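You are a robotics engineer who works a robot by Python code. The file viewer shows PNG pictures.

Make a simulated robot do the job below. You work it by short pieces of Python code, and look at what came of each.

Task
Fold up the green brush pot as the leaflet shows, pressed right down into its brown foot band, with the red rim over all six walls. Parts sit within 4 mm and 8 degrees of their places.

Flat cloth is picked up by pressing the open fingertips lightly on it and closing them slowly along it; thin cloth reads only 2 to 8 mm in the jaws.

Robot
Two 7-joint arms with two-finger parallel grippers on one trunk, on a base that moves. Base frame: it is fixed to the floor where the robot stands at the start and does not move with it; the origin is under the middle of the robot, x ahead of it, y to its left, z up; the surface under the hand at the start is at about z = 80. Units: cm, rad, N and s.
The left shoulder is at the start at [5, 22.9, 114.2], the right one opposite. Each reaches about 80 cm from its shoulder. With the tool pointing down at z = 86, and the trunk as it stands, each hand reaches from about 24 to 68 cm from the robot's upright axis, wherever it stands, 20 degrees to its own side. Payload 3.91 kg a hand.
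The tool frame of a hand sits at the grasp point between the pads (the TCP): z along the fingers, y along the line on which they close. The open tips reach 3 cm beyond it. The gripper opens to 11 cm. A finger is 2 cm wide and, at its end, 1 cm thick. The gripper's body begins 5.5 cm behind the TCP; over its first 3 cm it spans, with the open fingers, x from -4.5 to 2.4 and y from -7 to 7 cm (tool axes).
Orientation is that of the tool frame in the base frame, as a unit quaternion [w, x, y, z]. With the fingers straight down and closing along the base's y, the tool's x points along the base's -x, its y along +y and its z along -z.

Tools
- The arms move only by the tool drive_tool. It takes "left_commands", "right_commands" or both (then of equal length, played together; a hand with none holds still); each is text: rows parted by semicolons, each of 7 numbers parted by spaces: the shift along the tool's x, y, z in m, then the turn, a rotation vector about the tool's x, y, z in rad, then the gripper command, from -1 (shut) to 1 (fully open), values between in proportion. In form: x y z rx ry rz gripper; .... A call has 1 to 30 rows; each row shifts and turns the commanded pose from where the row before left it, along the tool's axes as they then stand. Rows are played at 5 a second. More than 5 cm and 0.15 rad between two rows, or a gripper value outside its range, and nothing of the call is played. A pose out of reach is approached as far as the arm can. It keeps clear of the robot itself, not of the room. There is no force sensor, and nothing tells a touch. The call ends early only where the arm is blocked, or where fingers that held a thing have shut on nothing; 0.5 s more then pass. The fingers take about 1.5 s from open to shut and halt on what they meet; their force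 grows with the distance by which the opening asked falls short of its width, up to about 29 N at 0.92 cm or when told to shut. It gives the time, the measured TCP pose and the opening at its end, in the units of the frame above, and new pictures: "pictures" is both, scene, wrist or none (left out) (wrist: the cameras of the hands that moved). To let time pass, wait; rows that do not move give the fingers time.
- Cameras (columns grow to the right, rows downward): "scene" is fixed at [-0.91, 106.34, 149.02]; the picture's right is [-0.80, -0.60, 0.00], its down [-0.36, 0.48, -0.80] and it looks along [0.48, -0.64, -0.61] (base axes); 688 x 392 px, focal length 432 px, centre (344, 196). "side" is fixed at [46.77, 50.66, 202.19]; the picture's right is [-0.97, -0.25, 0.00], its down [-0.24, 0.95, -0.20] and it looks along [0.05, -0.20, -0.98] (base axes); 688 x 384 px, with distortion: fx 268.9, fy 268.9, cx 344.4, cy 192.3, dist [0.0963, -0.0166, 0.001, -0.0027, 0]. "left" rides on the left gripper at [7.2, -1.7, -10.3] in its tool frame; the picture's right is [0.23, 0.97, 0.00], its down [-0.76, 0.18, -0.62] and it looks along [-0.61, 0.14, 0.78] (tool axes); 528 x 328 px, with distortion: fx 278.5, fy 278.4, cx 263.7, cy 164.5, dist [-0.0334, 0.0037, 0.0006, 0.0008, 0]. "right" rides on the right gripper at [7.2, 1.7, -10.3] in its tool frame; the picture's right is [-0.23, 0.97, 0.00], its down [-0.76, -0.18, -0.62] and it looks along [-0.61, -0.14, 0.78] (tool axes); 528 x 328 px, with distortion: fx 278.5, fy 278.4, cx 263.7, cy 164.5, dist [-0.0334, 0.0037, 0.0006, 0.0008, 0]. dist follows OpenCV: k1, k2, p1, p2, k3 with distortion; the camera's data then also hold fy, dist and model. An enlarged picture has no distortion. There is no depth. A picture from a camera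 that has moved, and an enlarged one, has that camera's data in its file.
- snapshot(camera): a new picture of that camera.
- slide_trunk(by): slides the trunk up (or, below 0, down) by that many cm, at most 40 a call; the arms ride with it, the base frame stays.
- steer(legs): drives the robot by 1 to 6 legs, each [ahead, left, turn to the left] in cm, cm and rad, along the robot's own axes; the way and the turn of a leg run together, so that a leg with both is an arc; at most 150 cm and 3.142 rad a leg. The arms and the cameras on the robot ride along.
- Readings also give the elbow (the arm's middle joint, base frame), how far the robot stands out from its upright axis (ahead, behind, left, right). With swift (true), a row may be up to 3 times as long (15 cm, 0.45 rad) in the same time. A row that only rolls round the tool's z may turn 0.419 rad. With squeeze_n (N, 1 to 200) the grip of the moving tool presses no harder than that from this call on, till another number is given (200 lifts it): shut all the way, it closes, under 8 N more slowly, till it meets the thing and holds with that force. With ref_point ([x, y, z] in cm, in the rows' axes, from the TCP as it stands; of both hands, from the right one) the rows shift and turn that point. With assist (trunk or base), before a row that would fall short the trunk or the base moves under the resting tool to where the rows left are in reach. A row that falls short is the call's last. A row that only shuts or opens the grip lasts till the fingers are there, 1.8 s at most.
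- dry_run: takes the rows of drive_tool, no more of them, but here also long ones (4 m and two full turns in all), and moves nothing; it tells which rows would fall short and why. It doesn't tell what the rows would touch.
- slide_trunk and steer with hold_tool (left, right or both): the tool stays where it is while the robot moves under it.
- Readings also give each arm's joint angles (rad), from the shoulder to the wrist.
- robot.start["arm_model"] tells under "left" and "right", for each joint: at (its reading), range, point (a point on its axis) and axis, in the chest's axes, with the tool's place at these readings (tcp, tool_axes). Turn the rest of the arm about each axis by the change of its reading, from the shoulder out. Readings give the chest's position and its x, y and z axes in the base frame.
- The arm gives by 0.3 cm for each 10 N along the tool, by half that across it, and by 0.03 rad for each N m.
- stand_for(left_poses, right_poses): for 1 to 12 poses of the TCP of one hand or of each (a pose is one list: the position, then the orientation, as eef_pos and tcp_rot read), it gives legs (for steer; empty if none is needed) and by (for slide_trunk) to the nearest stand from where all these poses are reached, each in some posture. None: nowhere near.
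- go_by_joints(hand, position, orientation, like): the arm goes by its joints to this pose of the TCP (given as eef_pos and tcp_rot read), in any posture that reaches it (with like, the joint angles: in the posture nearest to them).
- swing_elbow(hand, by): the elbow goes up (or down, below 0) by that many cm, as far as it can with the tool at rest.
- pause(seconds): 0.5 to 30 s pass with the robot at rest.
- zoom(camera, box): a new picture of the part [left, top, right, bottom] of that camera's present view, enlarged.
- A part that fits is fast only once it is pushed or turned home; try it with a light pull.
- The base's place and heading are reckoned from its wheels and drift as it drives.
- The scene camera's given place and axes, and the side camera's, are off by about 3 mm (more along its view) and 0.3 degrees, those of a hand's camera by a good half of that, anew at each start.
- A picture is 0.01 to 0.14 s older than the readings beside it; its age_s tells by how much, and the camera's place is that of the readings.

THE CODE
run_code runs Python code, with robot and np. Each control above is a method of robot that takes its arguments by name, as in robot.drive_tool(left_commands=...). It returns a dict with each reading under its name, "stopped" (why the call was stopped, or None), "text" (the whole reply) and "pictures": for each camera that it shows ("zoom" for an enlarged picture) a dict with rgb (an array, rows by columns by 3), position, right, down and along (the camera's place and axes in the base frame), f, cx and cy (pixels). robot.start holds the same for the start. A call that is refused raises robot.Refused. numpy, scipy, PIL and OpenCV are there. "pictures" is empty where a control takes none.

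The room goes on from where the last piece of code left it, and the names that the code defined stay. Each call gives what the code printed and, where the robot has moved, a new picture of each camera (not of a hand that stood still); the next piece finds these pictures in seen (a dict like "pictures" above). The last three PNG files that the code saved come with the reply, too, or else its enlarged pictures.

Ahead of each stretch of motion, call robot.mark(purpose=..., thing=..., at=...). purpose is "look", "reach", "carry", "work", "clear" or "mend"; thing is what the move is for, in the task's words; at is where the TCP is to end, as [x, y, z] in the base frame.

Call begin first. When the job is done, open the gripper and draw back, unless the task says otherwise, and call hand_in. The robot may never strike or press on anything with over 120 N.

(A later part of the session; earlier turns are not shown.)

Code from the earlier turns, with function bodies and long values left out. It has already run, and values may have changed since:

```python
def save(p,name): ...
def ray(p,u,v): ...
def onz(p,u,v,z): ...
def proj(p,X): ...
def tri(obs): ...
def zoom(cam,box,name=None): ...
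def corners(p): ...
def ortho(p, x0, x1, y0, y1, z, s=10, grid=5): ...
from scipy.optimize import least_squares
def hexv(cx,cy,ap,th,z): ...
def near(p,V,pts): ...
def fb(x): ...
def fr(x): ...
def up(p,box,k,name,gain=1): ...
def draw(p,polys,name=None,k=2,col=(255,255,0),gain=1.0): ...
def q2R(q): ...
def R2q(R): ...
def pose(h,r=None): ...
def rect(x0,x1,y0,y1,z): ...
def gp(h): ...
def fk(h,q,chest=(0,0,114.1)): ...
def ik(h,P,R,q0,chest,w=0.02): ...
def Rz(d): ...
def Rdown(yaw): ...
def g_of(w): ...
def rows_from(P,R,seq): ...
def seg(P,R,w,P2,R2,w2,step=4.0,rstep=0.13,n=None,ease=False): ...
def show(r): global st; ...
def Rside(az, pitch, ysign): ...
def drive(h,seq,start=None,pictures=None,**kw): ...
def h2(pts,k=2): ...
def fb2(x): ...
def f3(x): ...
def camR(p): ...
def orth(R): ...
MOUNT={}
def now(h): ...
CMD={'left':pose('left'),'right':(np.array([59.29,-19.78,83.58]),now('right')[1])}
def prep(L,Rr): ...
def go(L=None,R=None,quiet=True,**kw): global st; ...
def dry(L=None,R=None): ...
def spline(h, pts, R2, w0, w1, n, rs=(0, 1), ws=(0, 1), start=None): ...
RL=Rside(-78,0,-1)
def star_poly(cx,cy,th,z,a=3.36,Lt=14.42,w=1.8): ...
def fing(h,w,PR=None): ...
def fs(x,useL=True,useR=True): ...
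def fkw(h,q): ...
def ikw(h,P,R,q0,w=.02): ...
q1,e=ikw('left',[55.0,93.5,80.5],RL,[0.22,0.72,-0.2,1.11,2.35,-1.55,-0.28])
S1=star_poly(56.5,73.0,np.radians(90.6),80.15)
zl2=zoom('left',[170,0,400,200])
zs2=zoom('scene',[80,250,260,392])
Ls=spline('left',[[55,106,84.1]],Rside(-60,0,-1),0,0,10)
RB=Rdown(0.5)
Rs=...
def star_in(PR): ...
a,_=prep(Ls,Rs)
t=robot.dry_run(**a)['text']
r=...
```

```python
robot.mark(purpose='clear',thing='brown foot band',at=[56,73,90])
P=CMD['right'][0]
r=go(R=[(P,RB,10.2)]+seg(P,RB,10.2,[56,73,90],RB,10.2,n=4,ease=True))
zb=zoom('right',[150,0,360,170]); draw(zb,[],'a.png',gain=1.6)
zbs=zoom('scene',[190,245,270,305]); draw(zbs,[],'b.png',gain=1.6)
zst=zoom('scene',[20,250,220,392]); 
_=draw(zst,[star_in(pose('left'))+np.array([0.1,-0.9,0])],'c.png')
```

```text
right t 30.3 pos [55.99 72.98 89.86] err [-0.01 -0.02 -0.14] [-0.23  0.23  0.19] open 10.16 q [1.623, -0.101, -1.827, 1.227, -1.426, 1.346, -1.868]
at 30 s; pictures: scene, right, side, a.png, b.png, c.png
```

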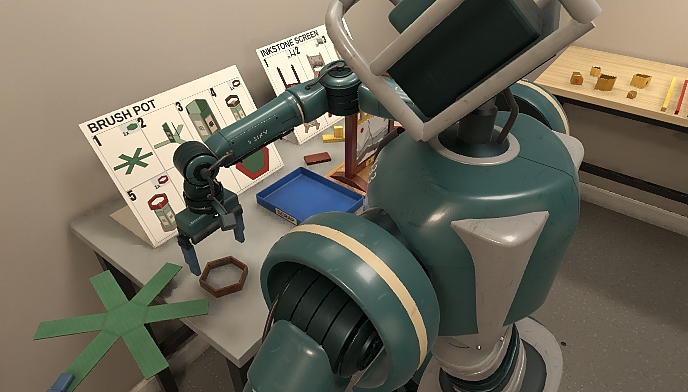

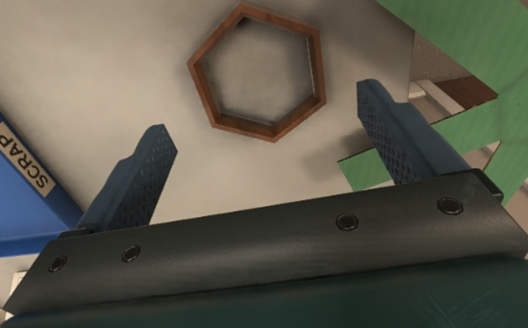

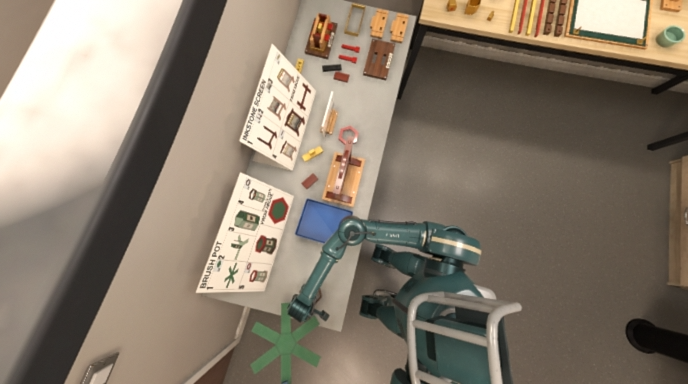

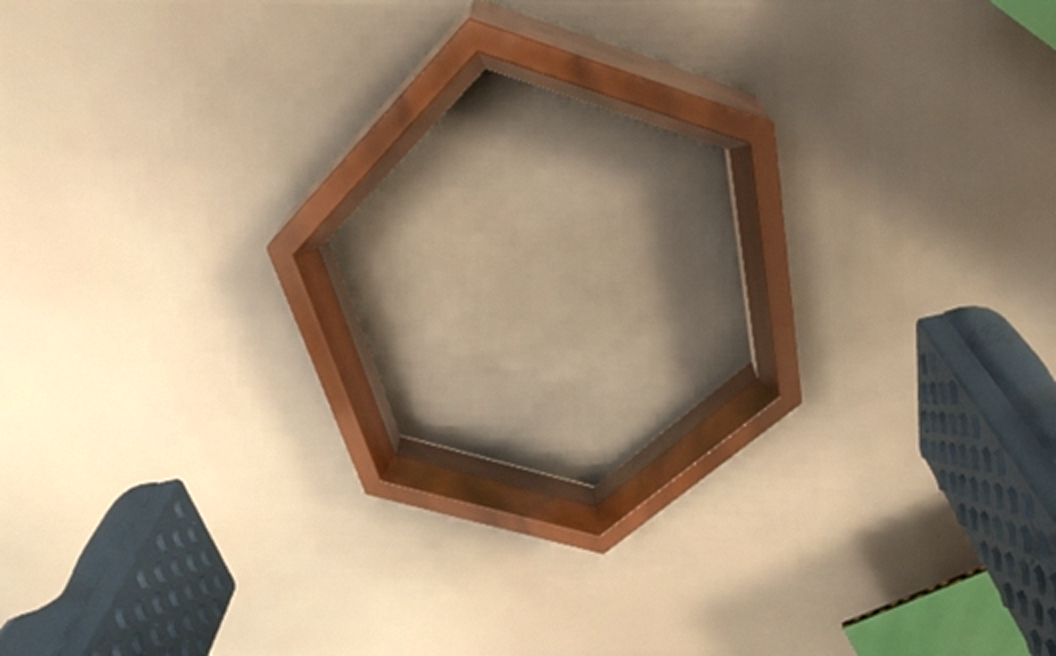

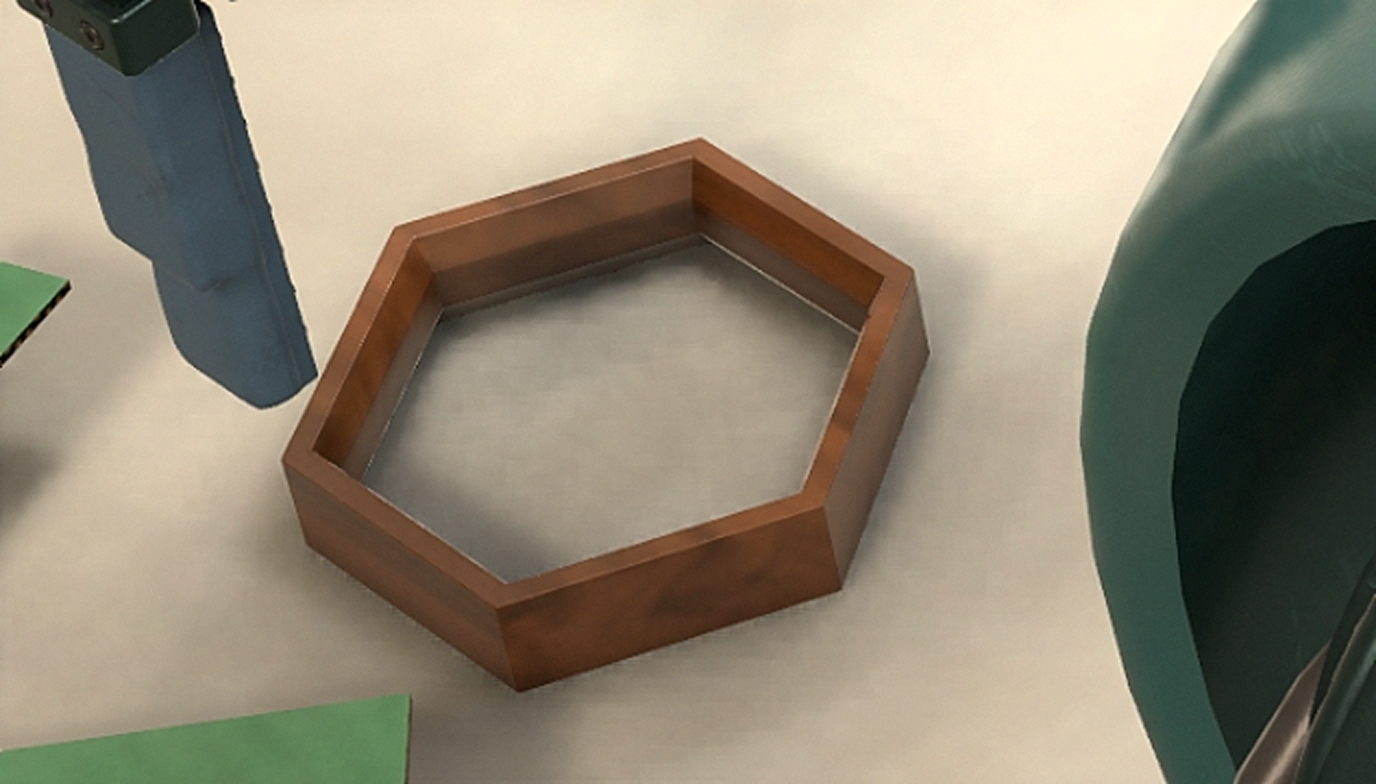

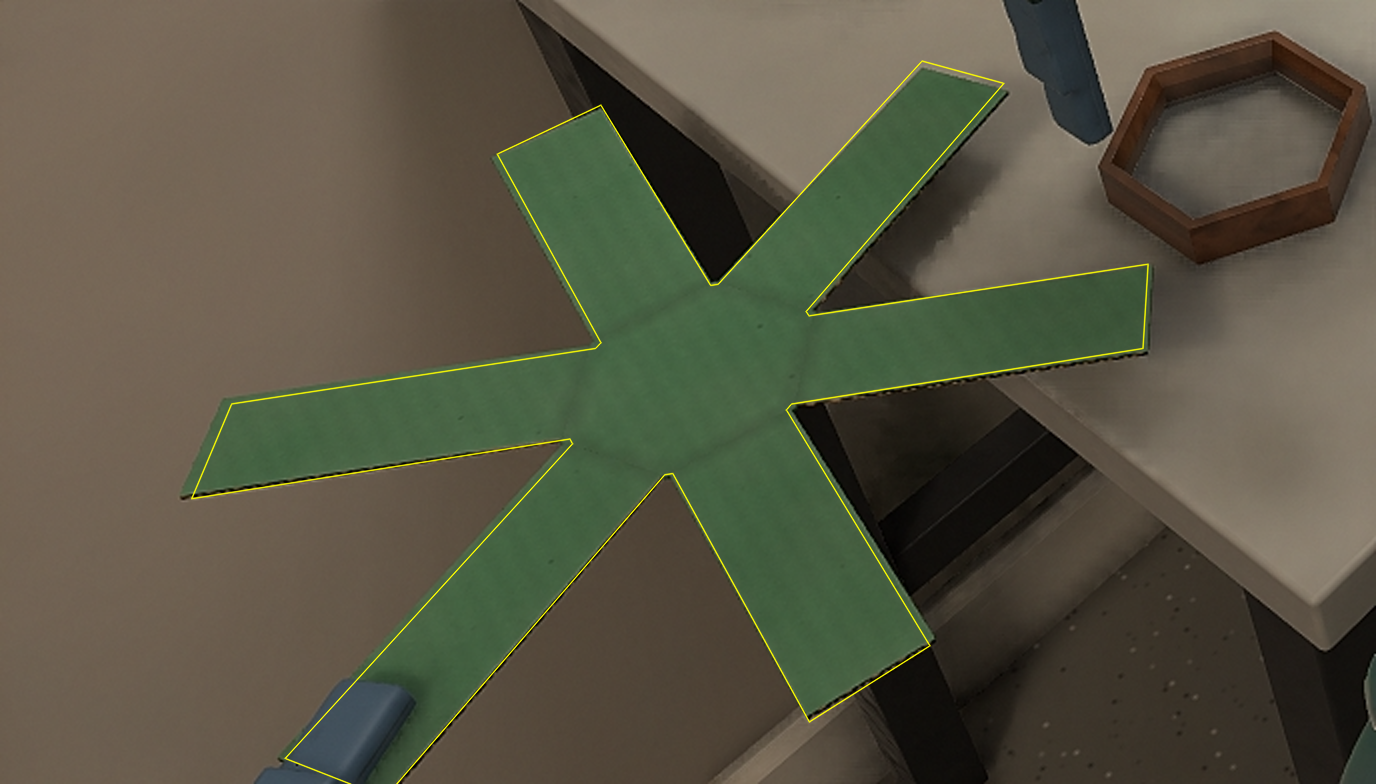

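```python
def fitband(p,top,inner,bot,z0=None):
    def f(x):
        cx,cy,th,z=x
        r=near(p,hexv(cx,cy,4.29,th,z+2),h2(top))+near(p,hexv(cx,cy,3.89,th,z+2),h2(inner))+near(p,hexv(cx,cy,4.29,th,z),h2(bot))
        return r+([(z-z0)*10] if z0 else [])
    s=least_squares(f,[56,72.5,0,80]); print(s.x,np.degrees(s.x[2]),np.abs(s.fun).max()); return s.x
BR=fitband(zb,[(472,15),(774,122),(802,402),(604,553),(366,492),(267,248)],[(479,52),(750,144),(779,396),(600,535),(381,479),(295,252)],[])
BS=fitband(zbs,[(701,137),(914,271),(824,506),(498,608),(283,460),(395,227)],[(693,156),(883,276),(802,492),(506,585),(313,451),(415,238)],[(929,352),(841,589),(518,691),(305,542)])
print(BR-BS)
Rl=Rz(np.degrees(BR[2])-0.6)@RL
off=Rl@RL.T@(np.array([56.5,73.0,80.15])-np.array([56.07,87.89,80.17]))
PL=np.array([BR[0],BR[1],82.15])-off; print(PL)
Ls=spline('left',[PL+[0,4,2],PL+[0,0,.6]],Rl,0,0,10,rs=(0,.9))
a,_=prep(Ls,None); t=robot.dry_run(**a)['text']; print(t)
if 'short' not in t:
    robot.mark(purpose='carry',thing='green brush pot',at=[float(v) for v in PL])
    r=go(Ls)
    zb2=zoom('right',[150,0,360,170]); draw(zb2,[hexv(BR[0],BR[1],3.3,BR[2],82.75)],'a.png',gain=1.6)
    zbs2=zoom('scene',[190,245,270,305]); draw(zbs2,[hexv(BS[0],BS[1],3.3,BS[2],BS[3]+2.75)],'b.png',gain=1.6)
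    zd2=zoom('side',[290,275,330,310],'c.png')
```

```text
[55.88 72.84  0.01 79.98] 0.6212432172104584 0.047988880788584584
[55.66 72.4   0.02 80.58] 0.9024876904807589 0.05665491186544739
[ 0.22  0.43 -0.   -0.6 ]
[55.44 87.73 82.17]
every row is in reach
left t 32.7 pos [55.61 87.79 82.69] err [ 0.17  0.06 -0.08] [-0.07 -0.09 -0.09] open 0.14 q [0.157, 0.625, -0.164, 1.285, 2.253, -1.386, -0.176]
at 33 s; pictures: scene, left, side, a.png, b.png, c.png
```

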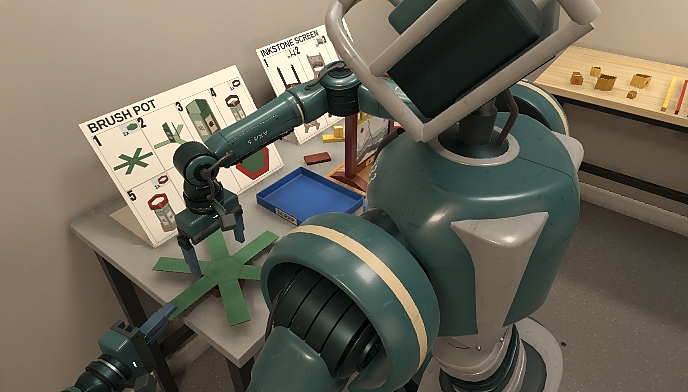

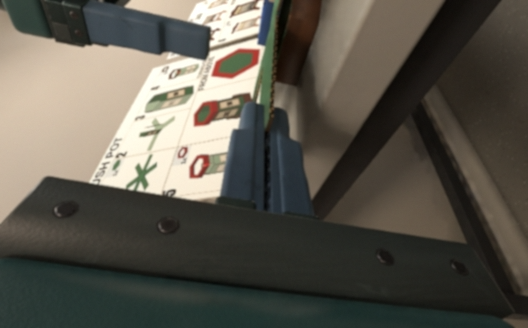

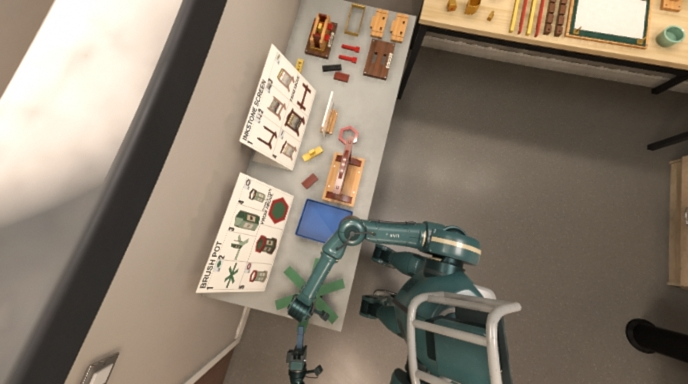

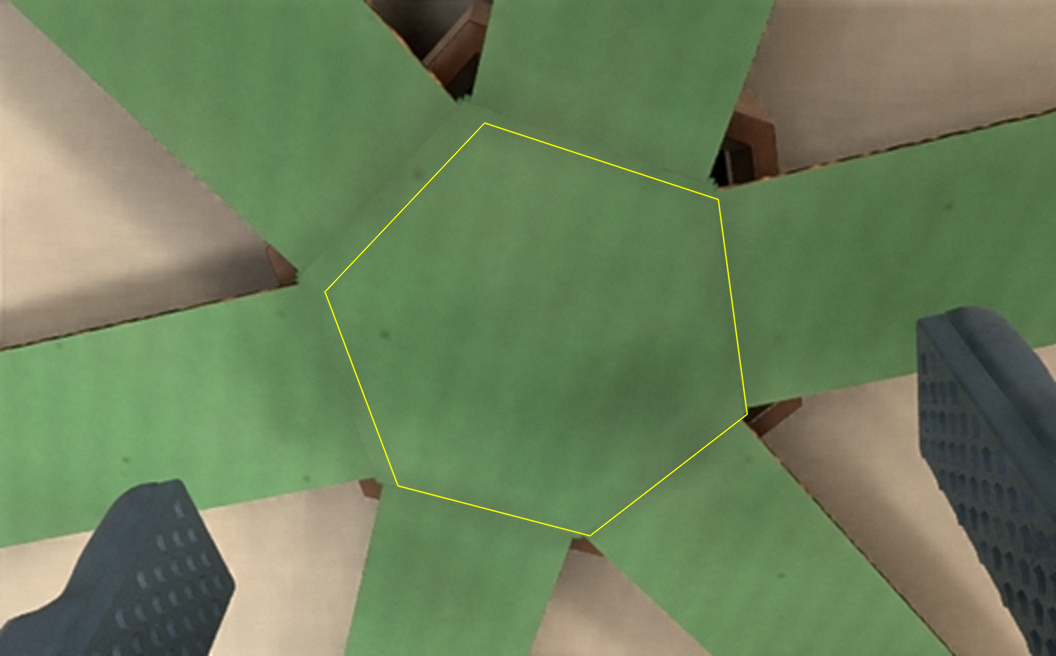

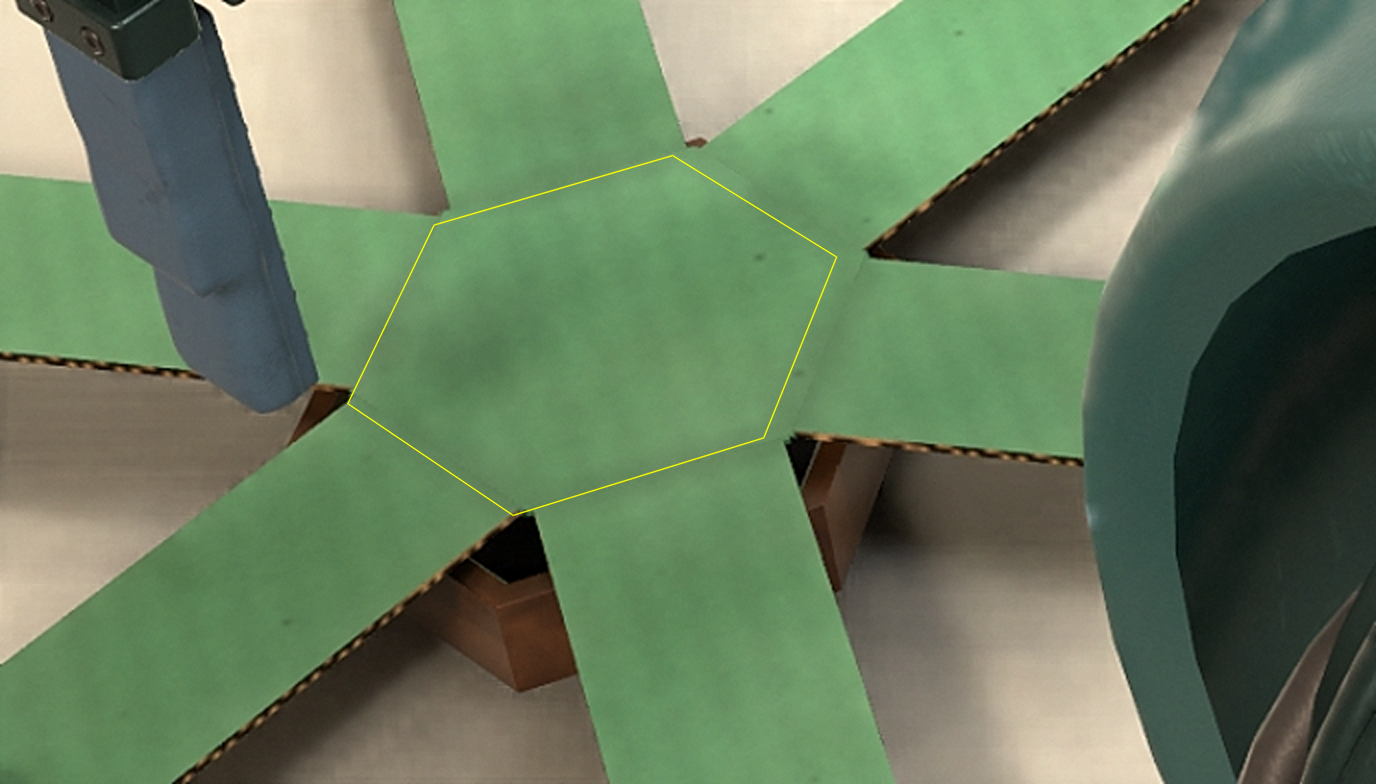

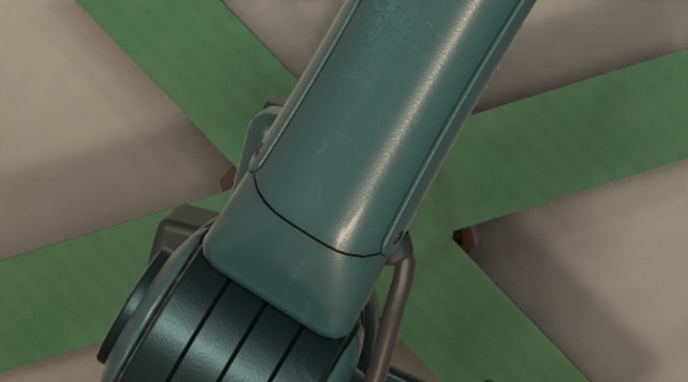

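```python
def fitfloor(pr,ptsr,ps,ptss):
    def f(x):
        dx,dy,dz,dt,ap=x
        return near(pr,hexv(BR[0]+dx,BR[1]+dy,ap,BR[2]+dt,BR[3]+dz),h2(ptsr))+near(ps,hexv(BS[0]+dx,BS[1]+dy,ap,BS[2]+dt,BS[3]+dz),h2(ptss))
    s=least_squares(f,[0,0,2.5,0,3.3]); print(s.x,np.degrees(s.x[3]),np.abs(s.fun).max()); return s.x
F=fitfloor(zb,[(465,99),(714,184),(746,415),(581,538),(379,481),(298,278)],zbs,[(695,147),(866,252),(790,437),(525,510),(353,393),(445,212)])
```

```text
[-0.01 -0.31  2.66 -0.01  3.46] -0.5697497737441427 0.11609454111454534
at 33 s; pictures: none, as the robot has not moved
```

```python
C=np.array([BR[0],BR[1],82.15])
P,R=CMD['left']; P2=C+Rz(0.5)@(P+np.array([0.0,0.3,-0.48])-C); R2=Rz(0.5)@R
RP=Rdown(0.45)
robot.mark(purpose='carry',thing='green brush pot',at=[float(v) for v in P2])
r=go(seg(P,R,0,P2+[0,0,.25],R2,0,n=2)+seg(P2+[0,0,.25],R2,0,P2,R2,0,n=2),seg(*CMD['right'],10.2,[BR[0],BR[1],86.0],RP,2.4,n=6,ease=True))
zb3=zoom('right',[140,10,380,190]); draw(zb3,[],'a.png',gain=1.6)
zbs3=zoom('scene',[190,245,270,305]); _=draw(zbs3,[hexv(BS[0],BS[1],3.42,BS[2],BS[3]+2.15),hexv(BS[0],BS[1],4.29,BS[2],BS[3]+2.0)],'b.png',gain=1.6)
```

```text
left t 34.4 pos [55.39 88.09 82.34] err [0.08 0.07 0.05] [ 0.02 -0.16 -0.02] open 0.14 q [0.15, 0.621, -0.159, 1.271, 2.253, -1.388, -0.19]
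right t 34.4 pos [55.92 72.85 85.87] err [ 0.04  0.01 -0.13] [ 0.    0.   -0.11] open 6.34 q [1.569, -0.112, -1.894, 1.213, -1.456, 1.269, -1.859]
at 35 s; pictures: scene, right, left, side, a.png, b.png
```

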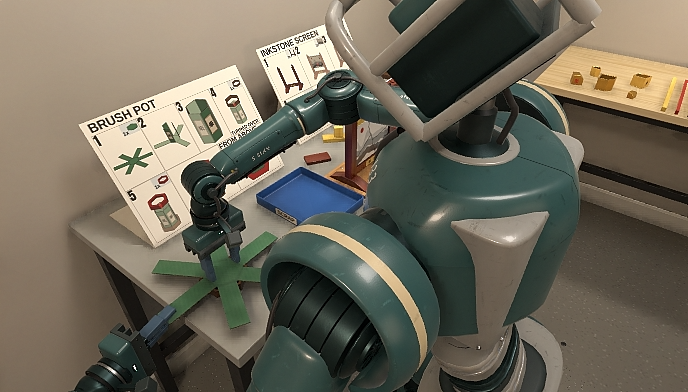

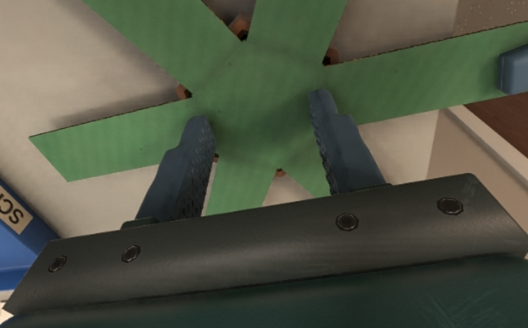

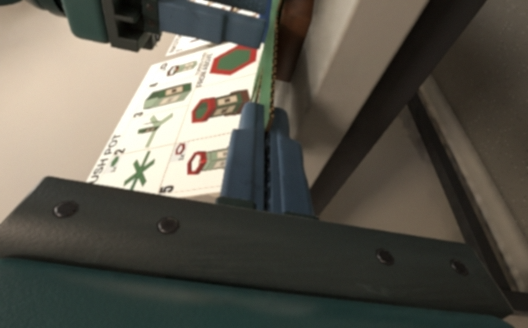

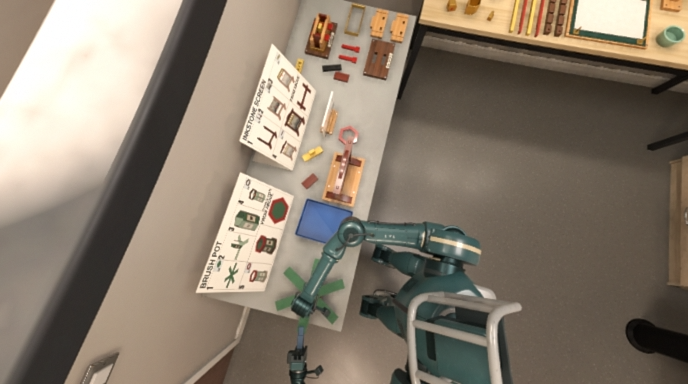

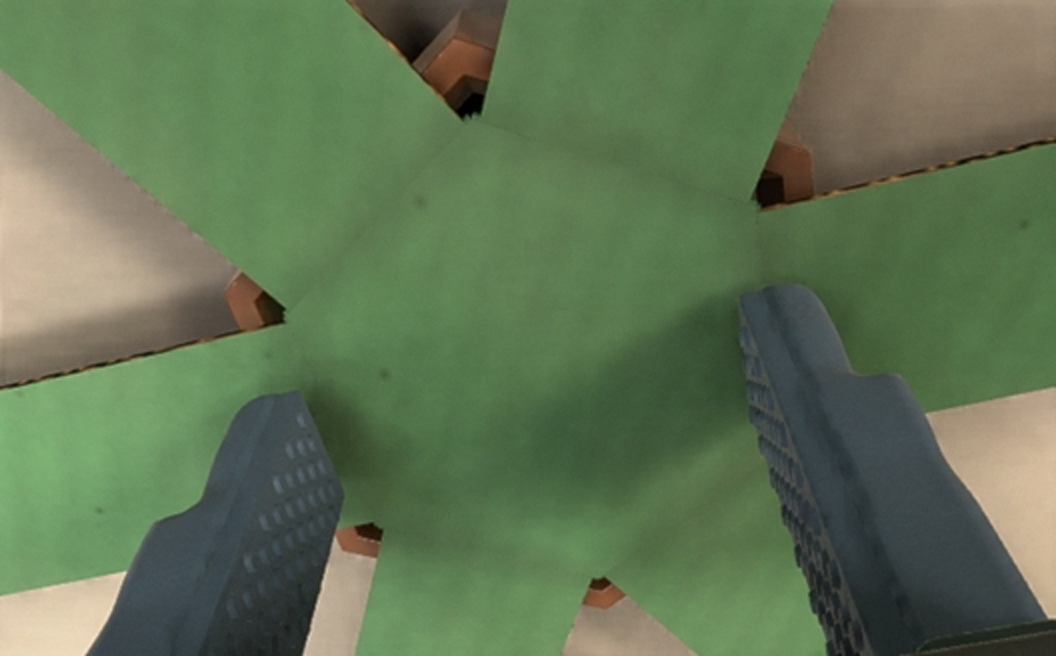

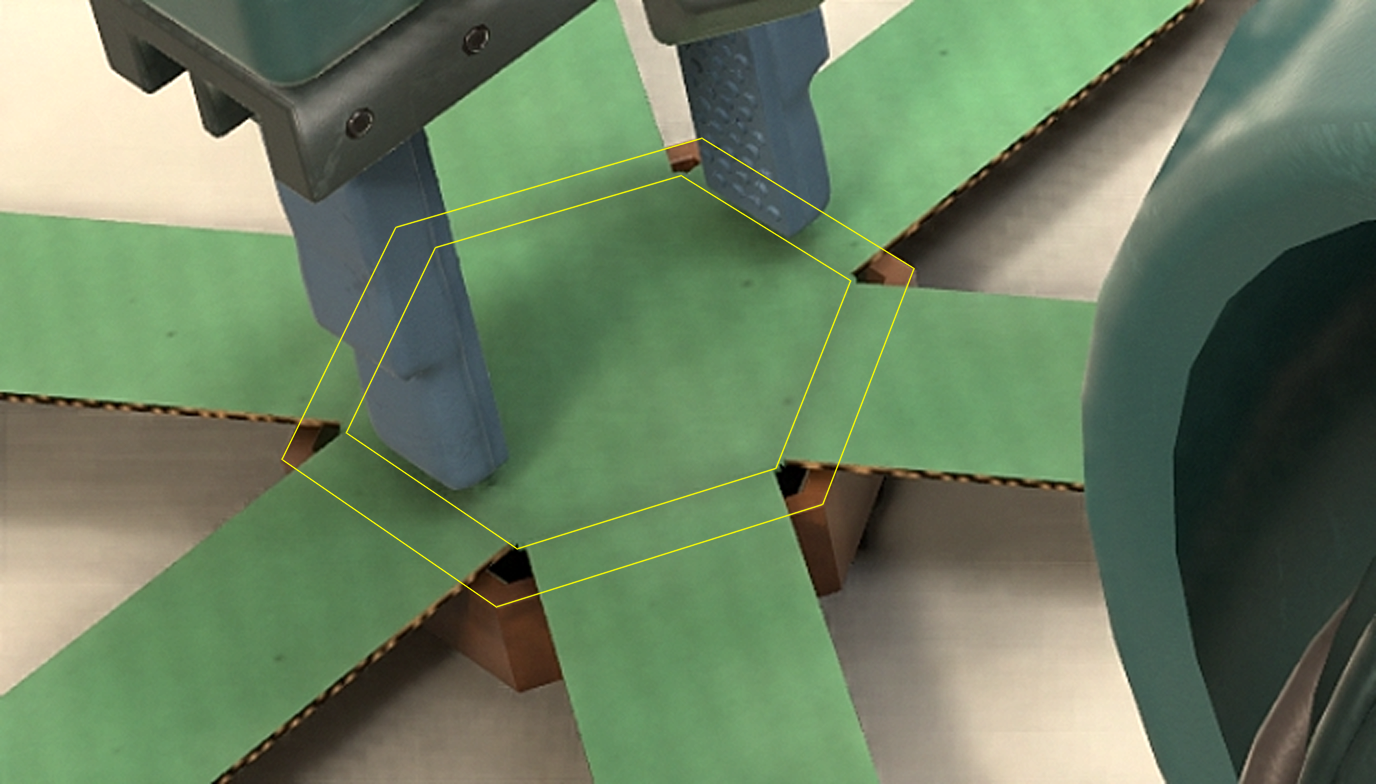

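```python
B3=fitband(zb3,[(457,37),(811,151),(603,608),(226,291),(347,549)],[(465,77),(782,177),(598,591),(365,535),(255,297)],[])
s=least_squares(lambda x: near(zb3,hexv(B3[0]+x[0],B3[1]+x[1],x[3],B3[2]+x[2],B3[3]+2.17),h2([(473,118),(757,204),(599,577),(285,315)])),[0,0,0,3.4]); print(s.x,np.degrees(s.x[2]))
if np.hypot(*s.x[:2])<0.15:
    P=CMD['right'][0]
    robot.mark(purpose='reach',thing='floor of the green brush pot',at=[float(P[0]),float(P[1]),85.25])
    r=go(R=[(P,RP,2.4),(P+[0,0,-.45],RP,2.4),(P+[0,0,-.72],RP,2.4)],squeeze_n=200)
    zb4=zoom('right',[140,10,380,190]); draw(zb4,[],'a.png',gain=1.6,k=1)
    zbs4=zoom('scene',[140,210,290,335],'b.png')
    zoom('left',[200,0,340,130],'c.png')
```

```text
[55.85 72.89  0.01 80.  ] 0.7084719790769526 0.07527693721251472
[ 0.02 -0.    0.01  3.5 ] 0.3785419222871132
right t 36.1 pos [55.87 72.77 85.21] err [-0.01 -0.07 -0.07] [ 0.12 -0.11 -0.11] open 2.41 q [1.557, -0.113, -1.901, 1.206, -1.463, 1.258, -1.862]
at 36 s; pictures: scene, right, side, a.png, b.png, c.png
```

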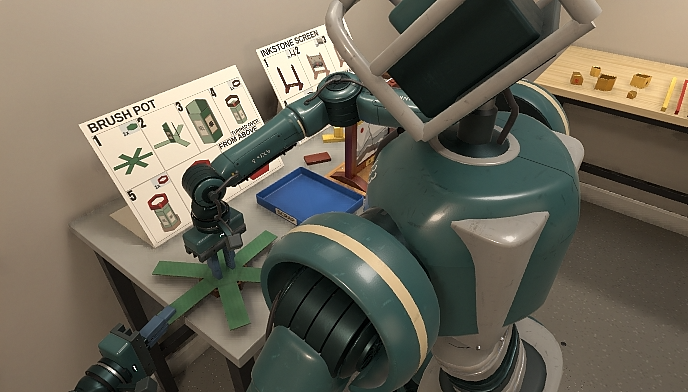

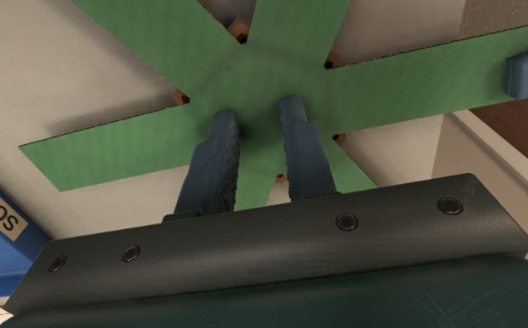

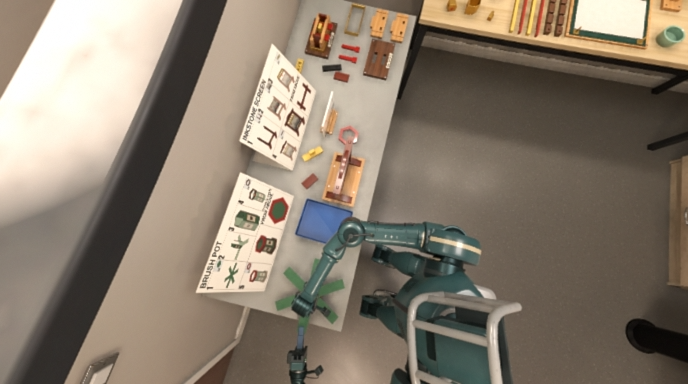

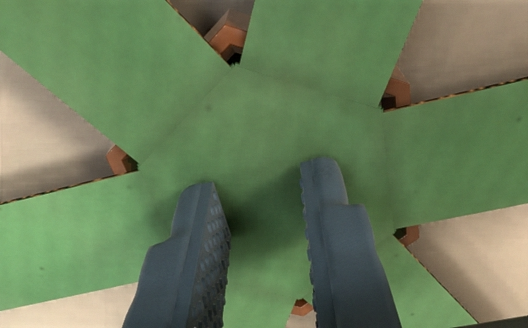

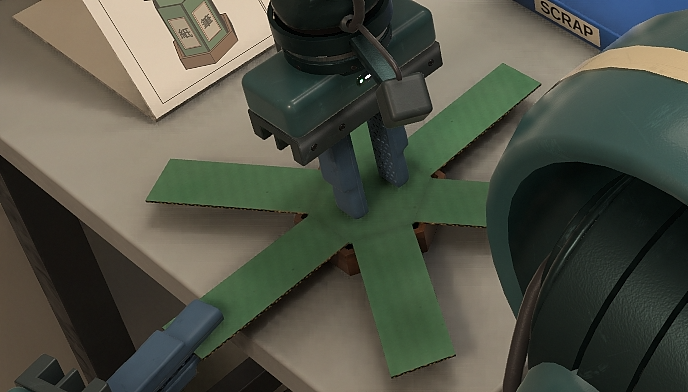

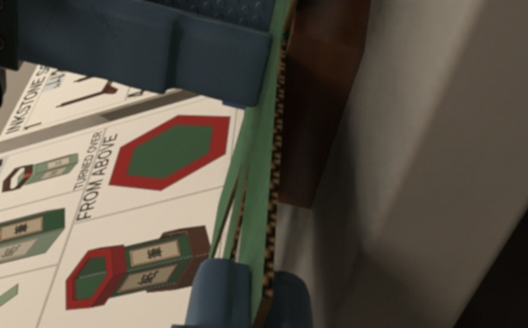

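```python
P,R=CMD['left']
robot.mark(purpose='clear',thing='green brush pot',at=[49,97,85])
Ls=[(P,R,3.0)]+spline('left',[P-7*R[:,2],[49,97,85]],R,3,4,6)
a,_=prep(Ls,None); t=robot.dry_run(**a)['text']; print(t)
r=go(Ls)
P=CMD['right'][0].copy(); P[1]+=0.05
robot.mark(purpose='work',thing='green brush pot, folded by pressing its floor into the brown foot band',at=[float(P[0]),float(P[1]),84.0])
r=go(R=seg(P,RP,2.4,[P[0],P[1],84.7],RP,2.4,n=6))
zoom('scene',[140,200,290,325],'a.png'); zoom('left',[150,0,390,150],'b.png')
```

```text
every row is in reach
left t 38.4 pos [49.12 96.73 85.08] err [ 0.12 -0.27  0.08] [-0.34  0.13  0.14] open 4.02 q [-0.096, 0.806, 0.038, 1.36, 2.417, -1.515, -0.213]
right t 39.9 pos [55.89 72.92 85.15] err [0.01 0.03 0.45] [ 0.   -0.11 -0.11] open 2.41 q [1.555, -0.117, -1.899, 1.199, -1.463, 1.262, -1.864]
at 40 s; pictures: scene, left, side, a.png, b.png
```

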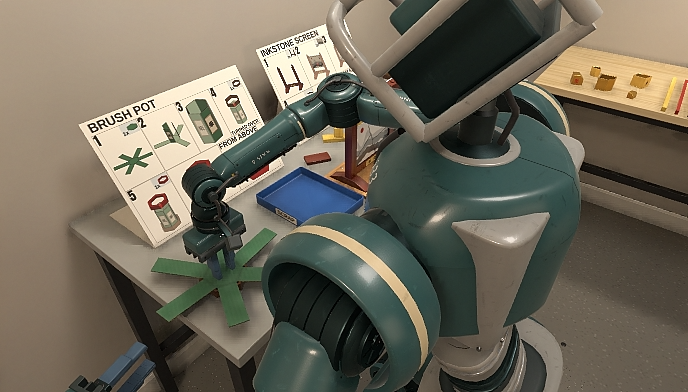

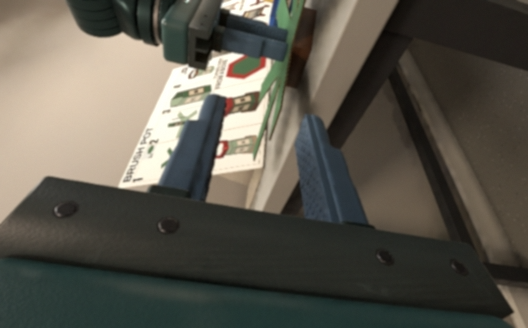

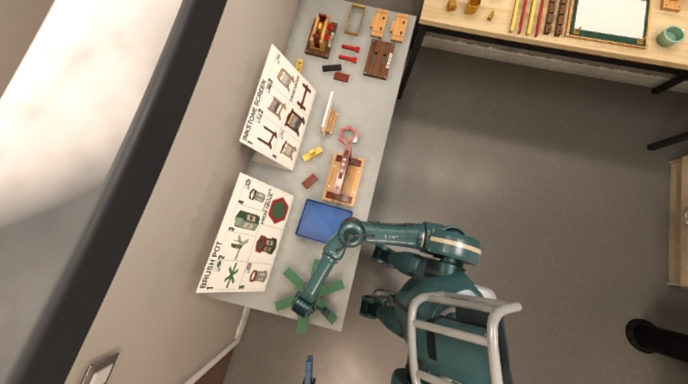

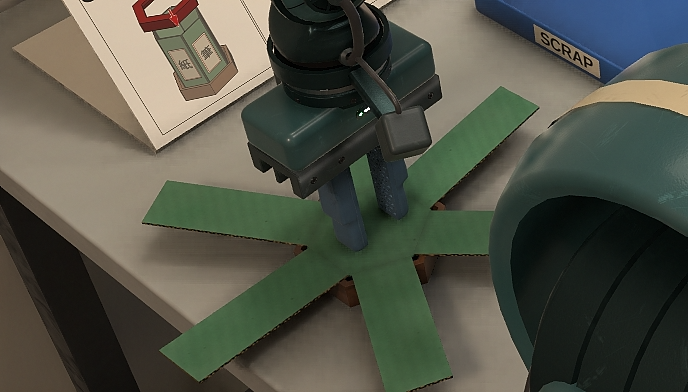

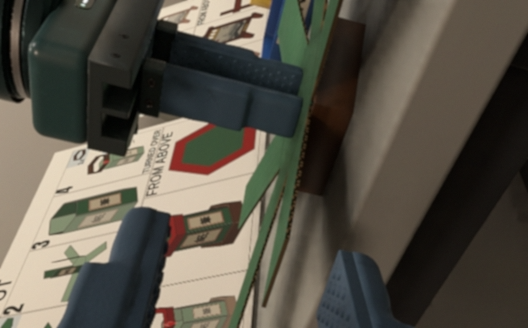

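```python
P=CMD['right'][0].copy()
r=go(R=seg(P,RP,2.4,[P[0],P[1],84.1],RP,2.4,n=5))
zoom('scene',[140,200,290,325],'a.png'); zoom('left',[150,0,390,150],'b.png')
```

```text
right t 41.1 pos [55.89 72.81 85.06] err [ 0.01 -0.08  0.96] [ 0.12 -0.23 -0.22] open 2.41 q [1.553, -0.12, -1.901, 1.194, -1.464, 1.258, -1.866]
at 41 s; pictures: scene, side, a.png, b.png
```

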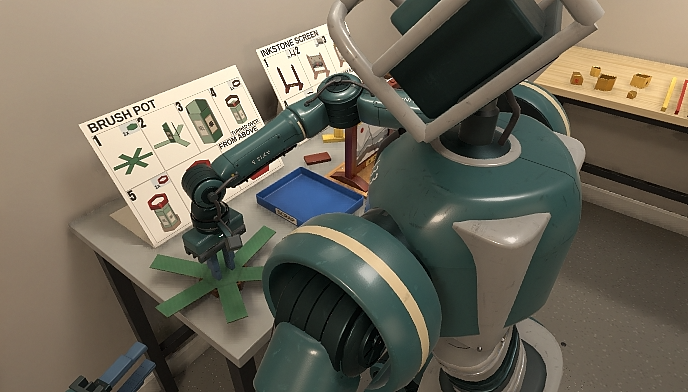

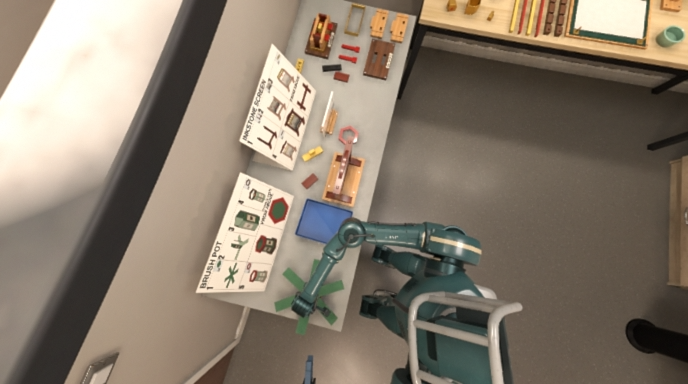

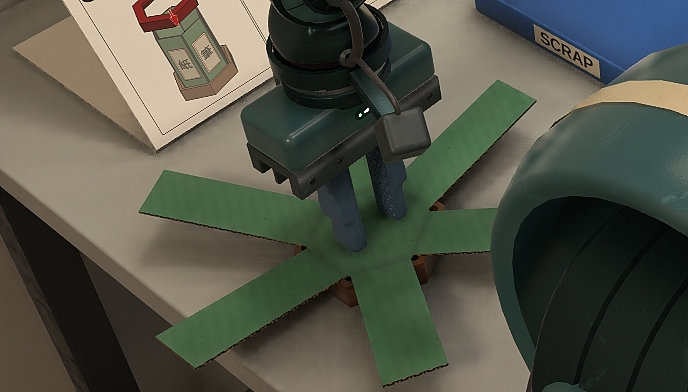

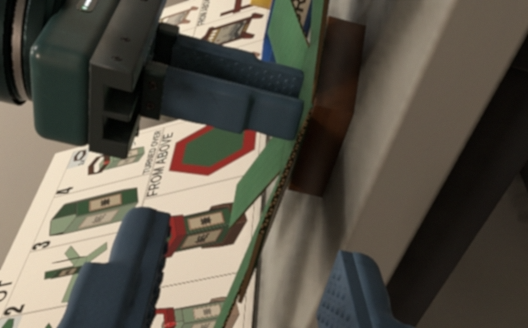

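```python
def wall(B,k,th,zh,a=3.42,L=11.0,w=1.85,off=0):
    t=B[2]+np.radians(30+60*k); n=np.array([np.cos(t),np.sin(t),0]); m=np.array([-n[1],n[0],0]); th=np.radians(th)
    H=np.array([B[0],B[1],B[3]+zh])+n*a; d=n*np.cos(th)+np.array([0,0,np.sin(th)])
    return np.array([H-w*m,H-w*m+L*d,H+w*m+L*d,H+w*m])
def wang(p,B,k,pts,zh,g=30):
    s=least_squares(lambda x: near(p,wall(B,k,x[0],zh)[1:3],pts),[g]); return round(s.x[0],1),round(np.abs(s.fun).max(),2)
zz=zoom('scene',[140,200,290,325])
for nm,d in (('15N',{0:[(166,181),(142,222)],1:[(160,349),(198,380)],4:[(501,86),(539,106)]}),('32N',{0:[(164,170),(139,211)],1:[(156,335),(195,367)],2:[(383,386),(448,364)],4:[(498,80),(536,100)]})):
    print(nm,{k:wang(zz,BS,k,v,2.1) for k,v in d.items()})
P=CMD['right'][0].copy()
r=go(R=seg(P,RP,2.4,[P[0],P[1],83.45],RP,2.4,n=5))
zz=zoom('scene',[140,200,290,325],'a.png'); zoom('left',[150,0,390,150],'b.png')
```

```text
15N {0: (np.float64(4.6), np.float64(0.22)), 1: (np.float64(4.9), np.float64(0.07)), 4: (np.float64(5.8), np.float64(0.11))}
32N {0: (np.float64(9.9), np.float64(0.21)), 1: (np.float64(10.7), np.float64(0.04)), 2: (np.float64(9.7), np.float64(0.03)), 4: (np.float64(9.4), np.float64(0.19))}
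right t 42.6 pos [56.06 73.01 84.97] err [0.18 0.12 1.52] [ 0.12 -0.34 -0.22] open 2.41 q [1.548, -0.122, -1.902, 1.189, -1.47, 1.255, -1.866]
at 43 s; pictures: scene, right, side, a.png, b.png
```

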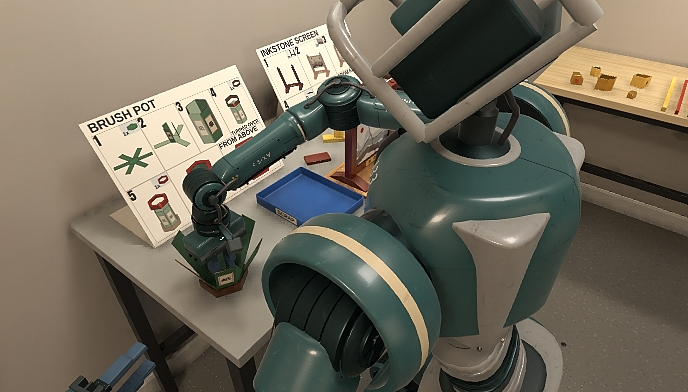

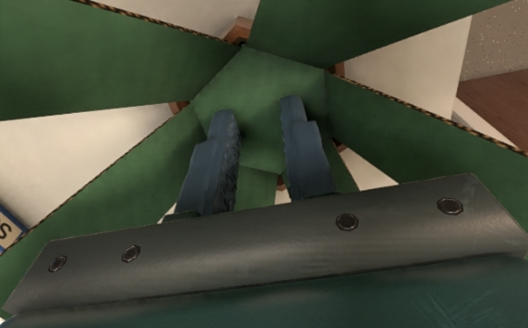

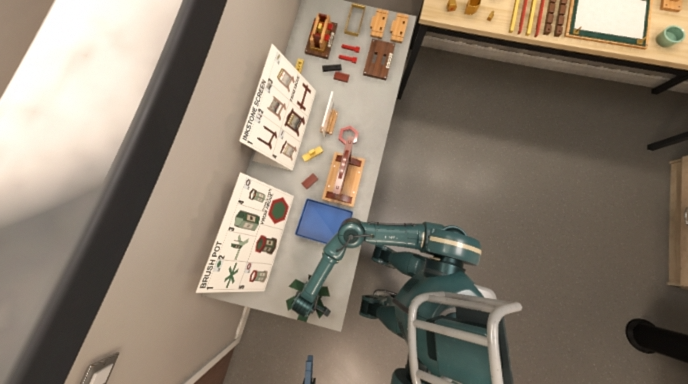

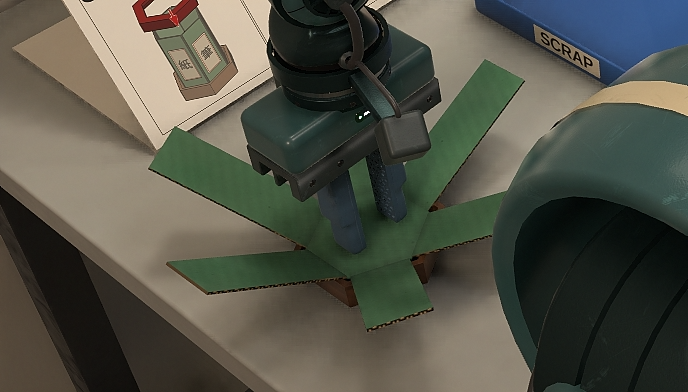

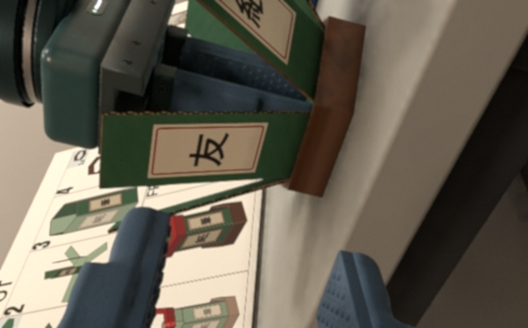

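```python
MOUNT['right']=(np.array([7.2,1.7,-10.3]),MOUNT['right'][1]); MOUNT['left']=(np.array([7.2,-1.7,-10.3]),MOUNT['left'][1])
print(now('right')[0],CMD['right'][0])
zz=zoom('scene',[160,200,280,305]); draw(zz,[],'a.png',gain=1.6)
zl=zoom('left',[150,0,390,150]); draw(zl,[],'b.png',gain=1.4)
zd=zoom('side',[280,270,340,330],'c.png')
```

```text
[55.68 72.87 84.22] [55.88 72.89 83.45]
at 43 s; pictures: a.png, b.png, c.png
```

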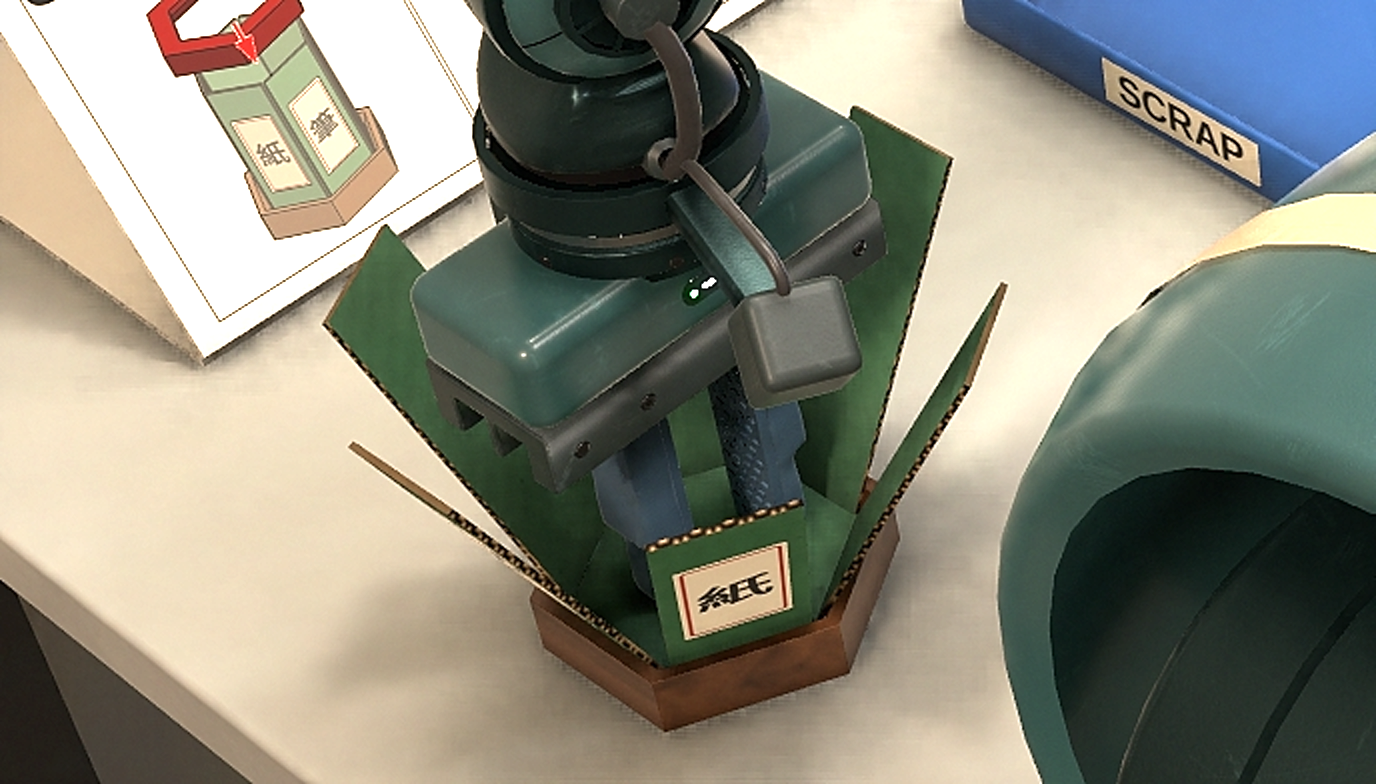

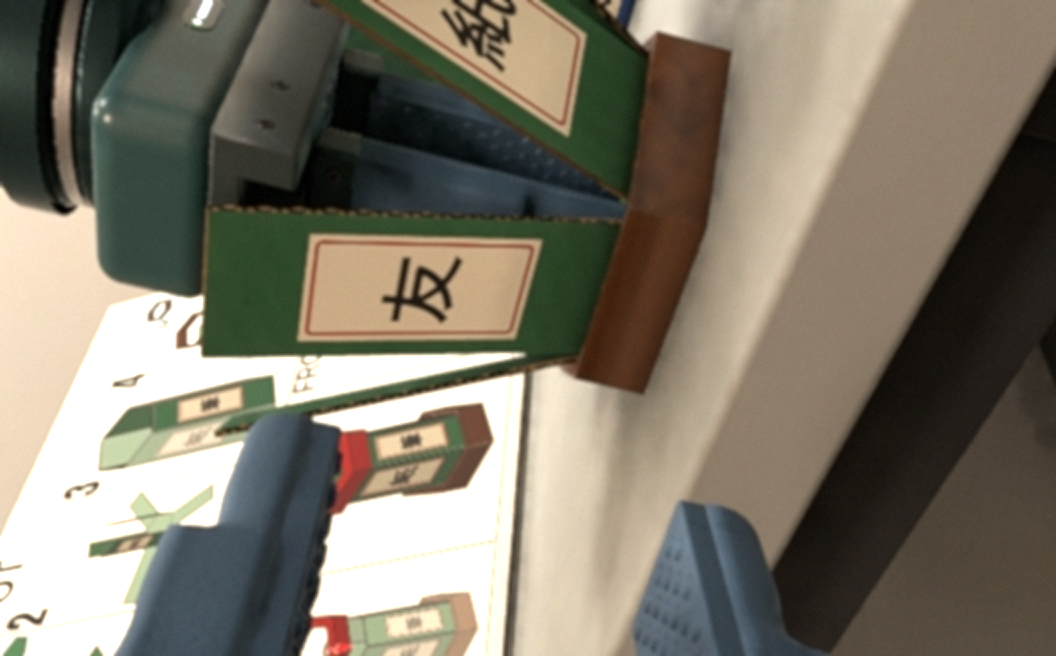

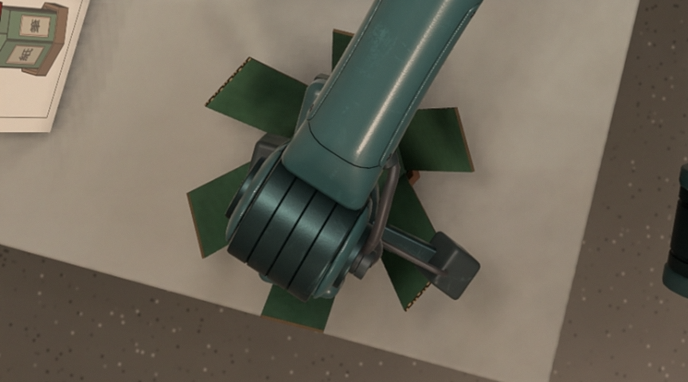

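```python
d={0:[(387,224),(327,323)],1:[(353,443),(454,510)],2:[(647,546),(801,499)],3:[(1002,283),(964,384)],4:[(853,108),(950,159)]}
print({k:wang(zz,BS,k,h2(v),1.22,65) for k,v in d.items()})
print(fitband(zz,[(531,607),(657,686),(840,628)],[],[(541,647),(667,732),(850,671),(899,540)],z0=BS[3]),BS)
```

```text
{0: (np.float64(65.8), np.float64(0.09)), 1: (np.float64(66.3), np.float64(0.1)), 2: (np.float64(63.1), np.float64(0.08)), 3: (np.float64(61.5), np.float64(0.05)), 4: (np.float64(61.5), np.float64(0.04))}
[55.64 72.47  0.03 80.58] 1.754250376770172 0.13904799882908334
[55.64 72.47  0.03 80.58] [55.66 72.4   0.02 80.58]
at 43 s; pictures: none, as the robot has not moved
```

```python
P=CMD['right'][0].copy()
r=go(R=seg(P,RP,2.4,[P[0]+0.08,P[1],83.12],RP,2.4,n=4))
import time; time.sleep(0.8)
print(now('right')[0],CMD['right'][0])
zz=zoom('scene',[160,200,280,305]); draw(zz,[wall(BS,k,75,0.85) for k in range(6)],'a.png',gain=1.6)
zl=zoom('left',[150,0,390,150],'b.png')
print(now('right')[0])
```

```text
right t 44.2 pos [55.91 72.89 84.11] err [-0.05  0.    0.99] [ 0.   -0.11 -0.11] open 2.41 q [1.534, -0.126, -1.909, 1.176, -1.473, 1.25, -1.871]
[55.97 72.8  84.14] [55.96 72.89 83.12]
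[55.97 72.8  84.14]
at 44 s; pictures: scene, side, a.png, b.png
```

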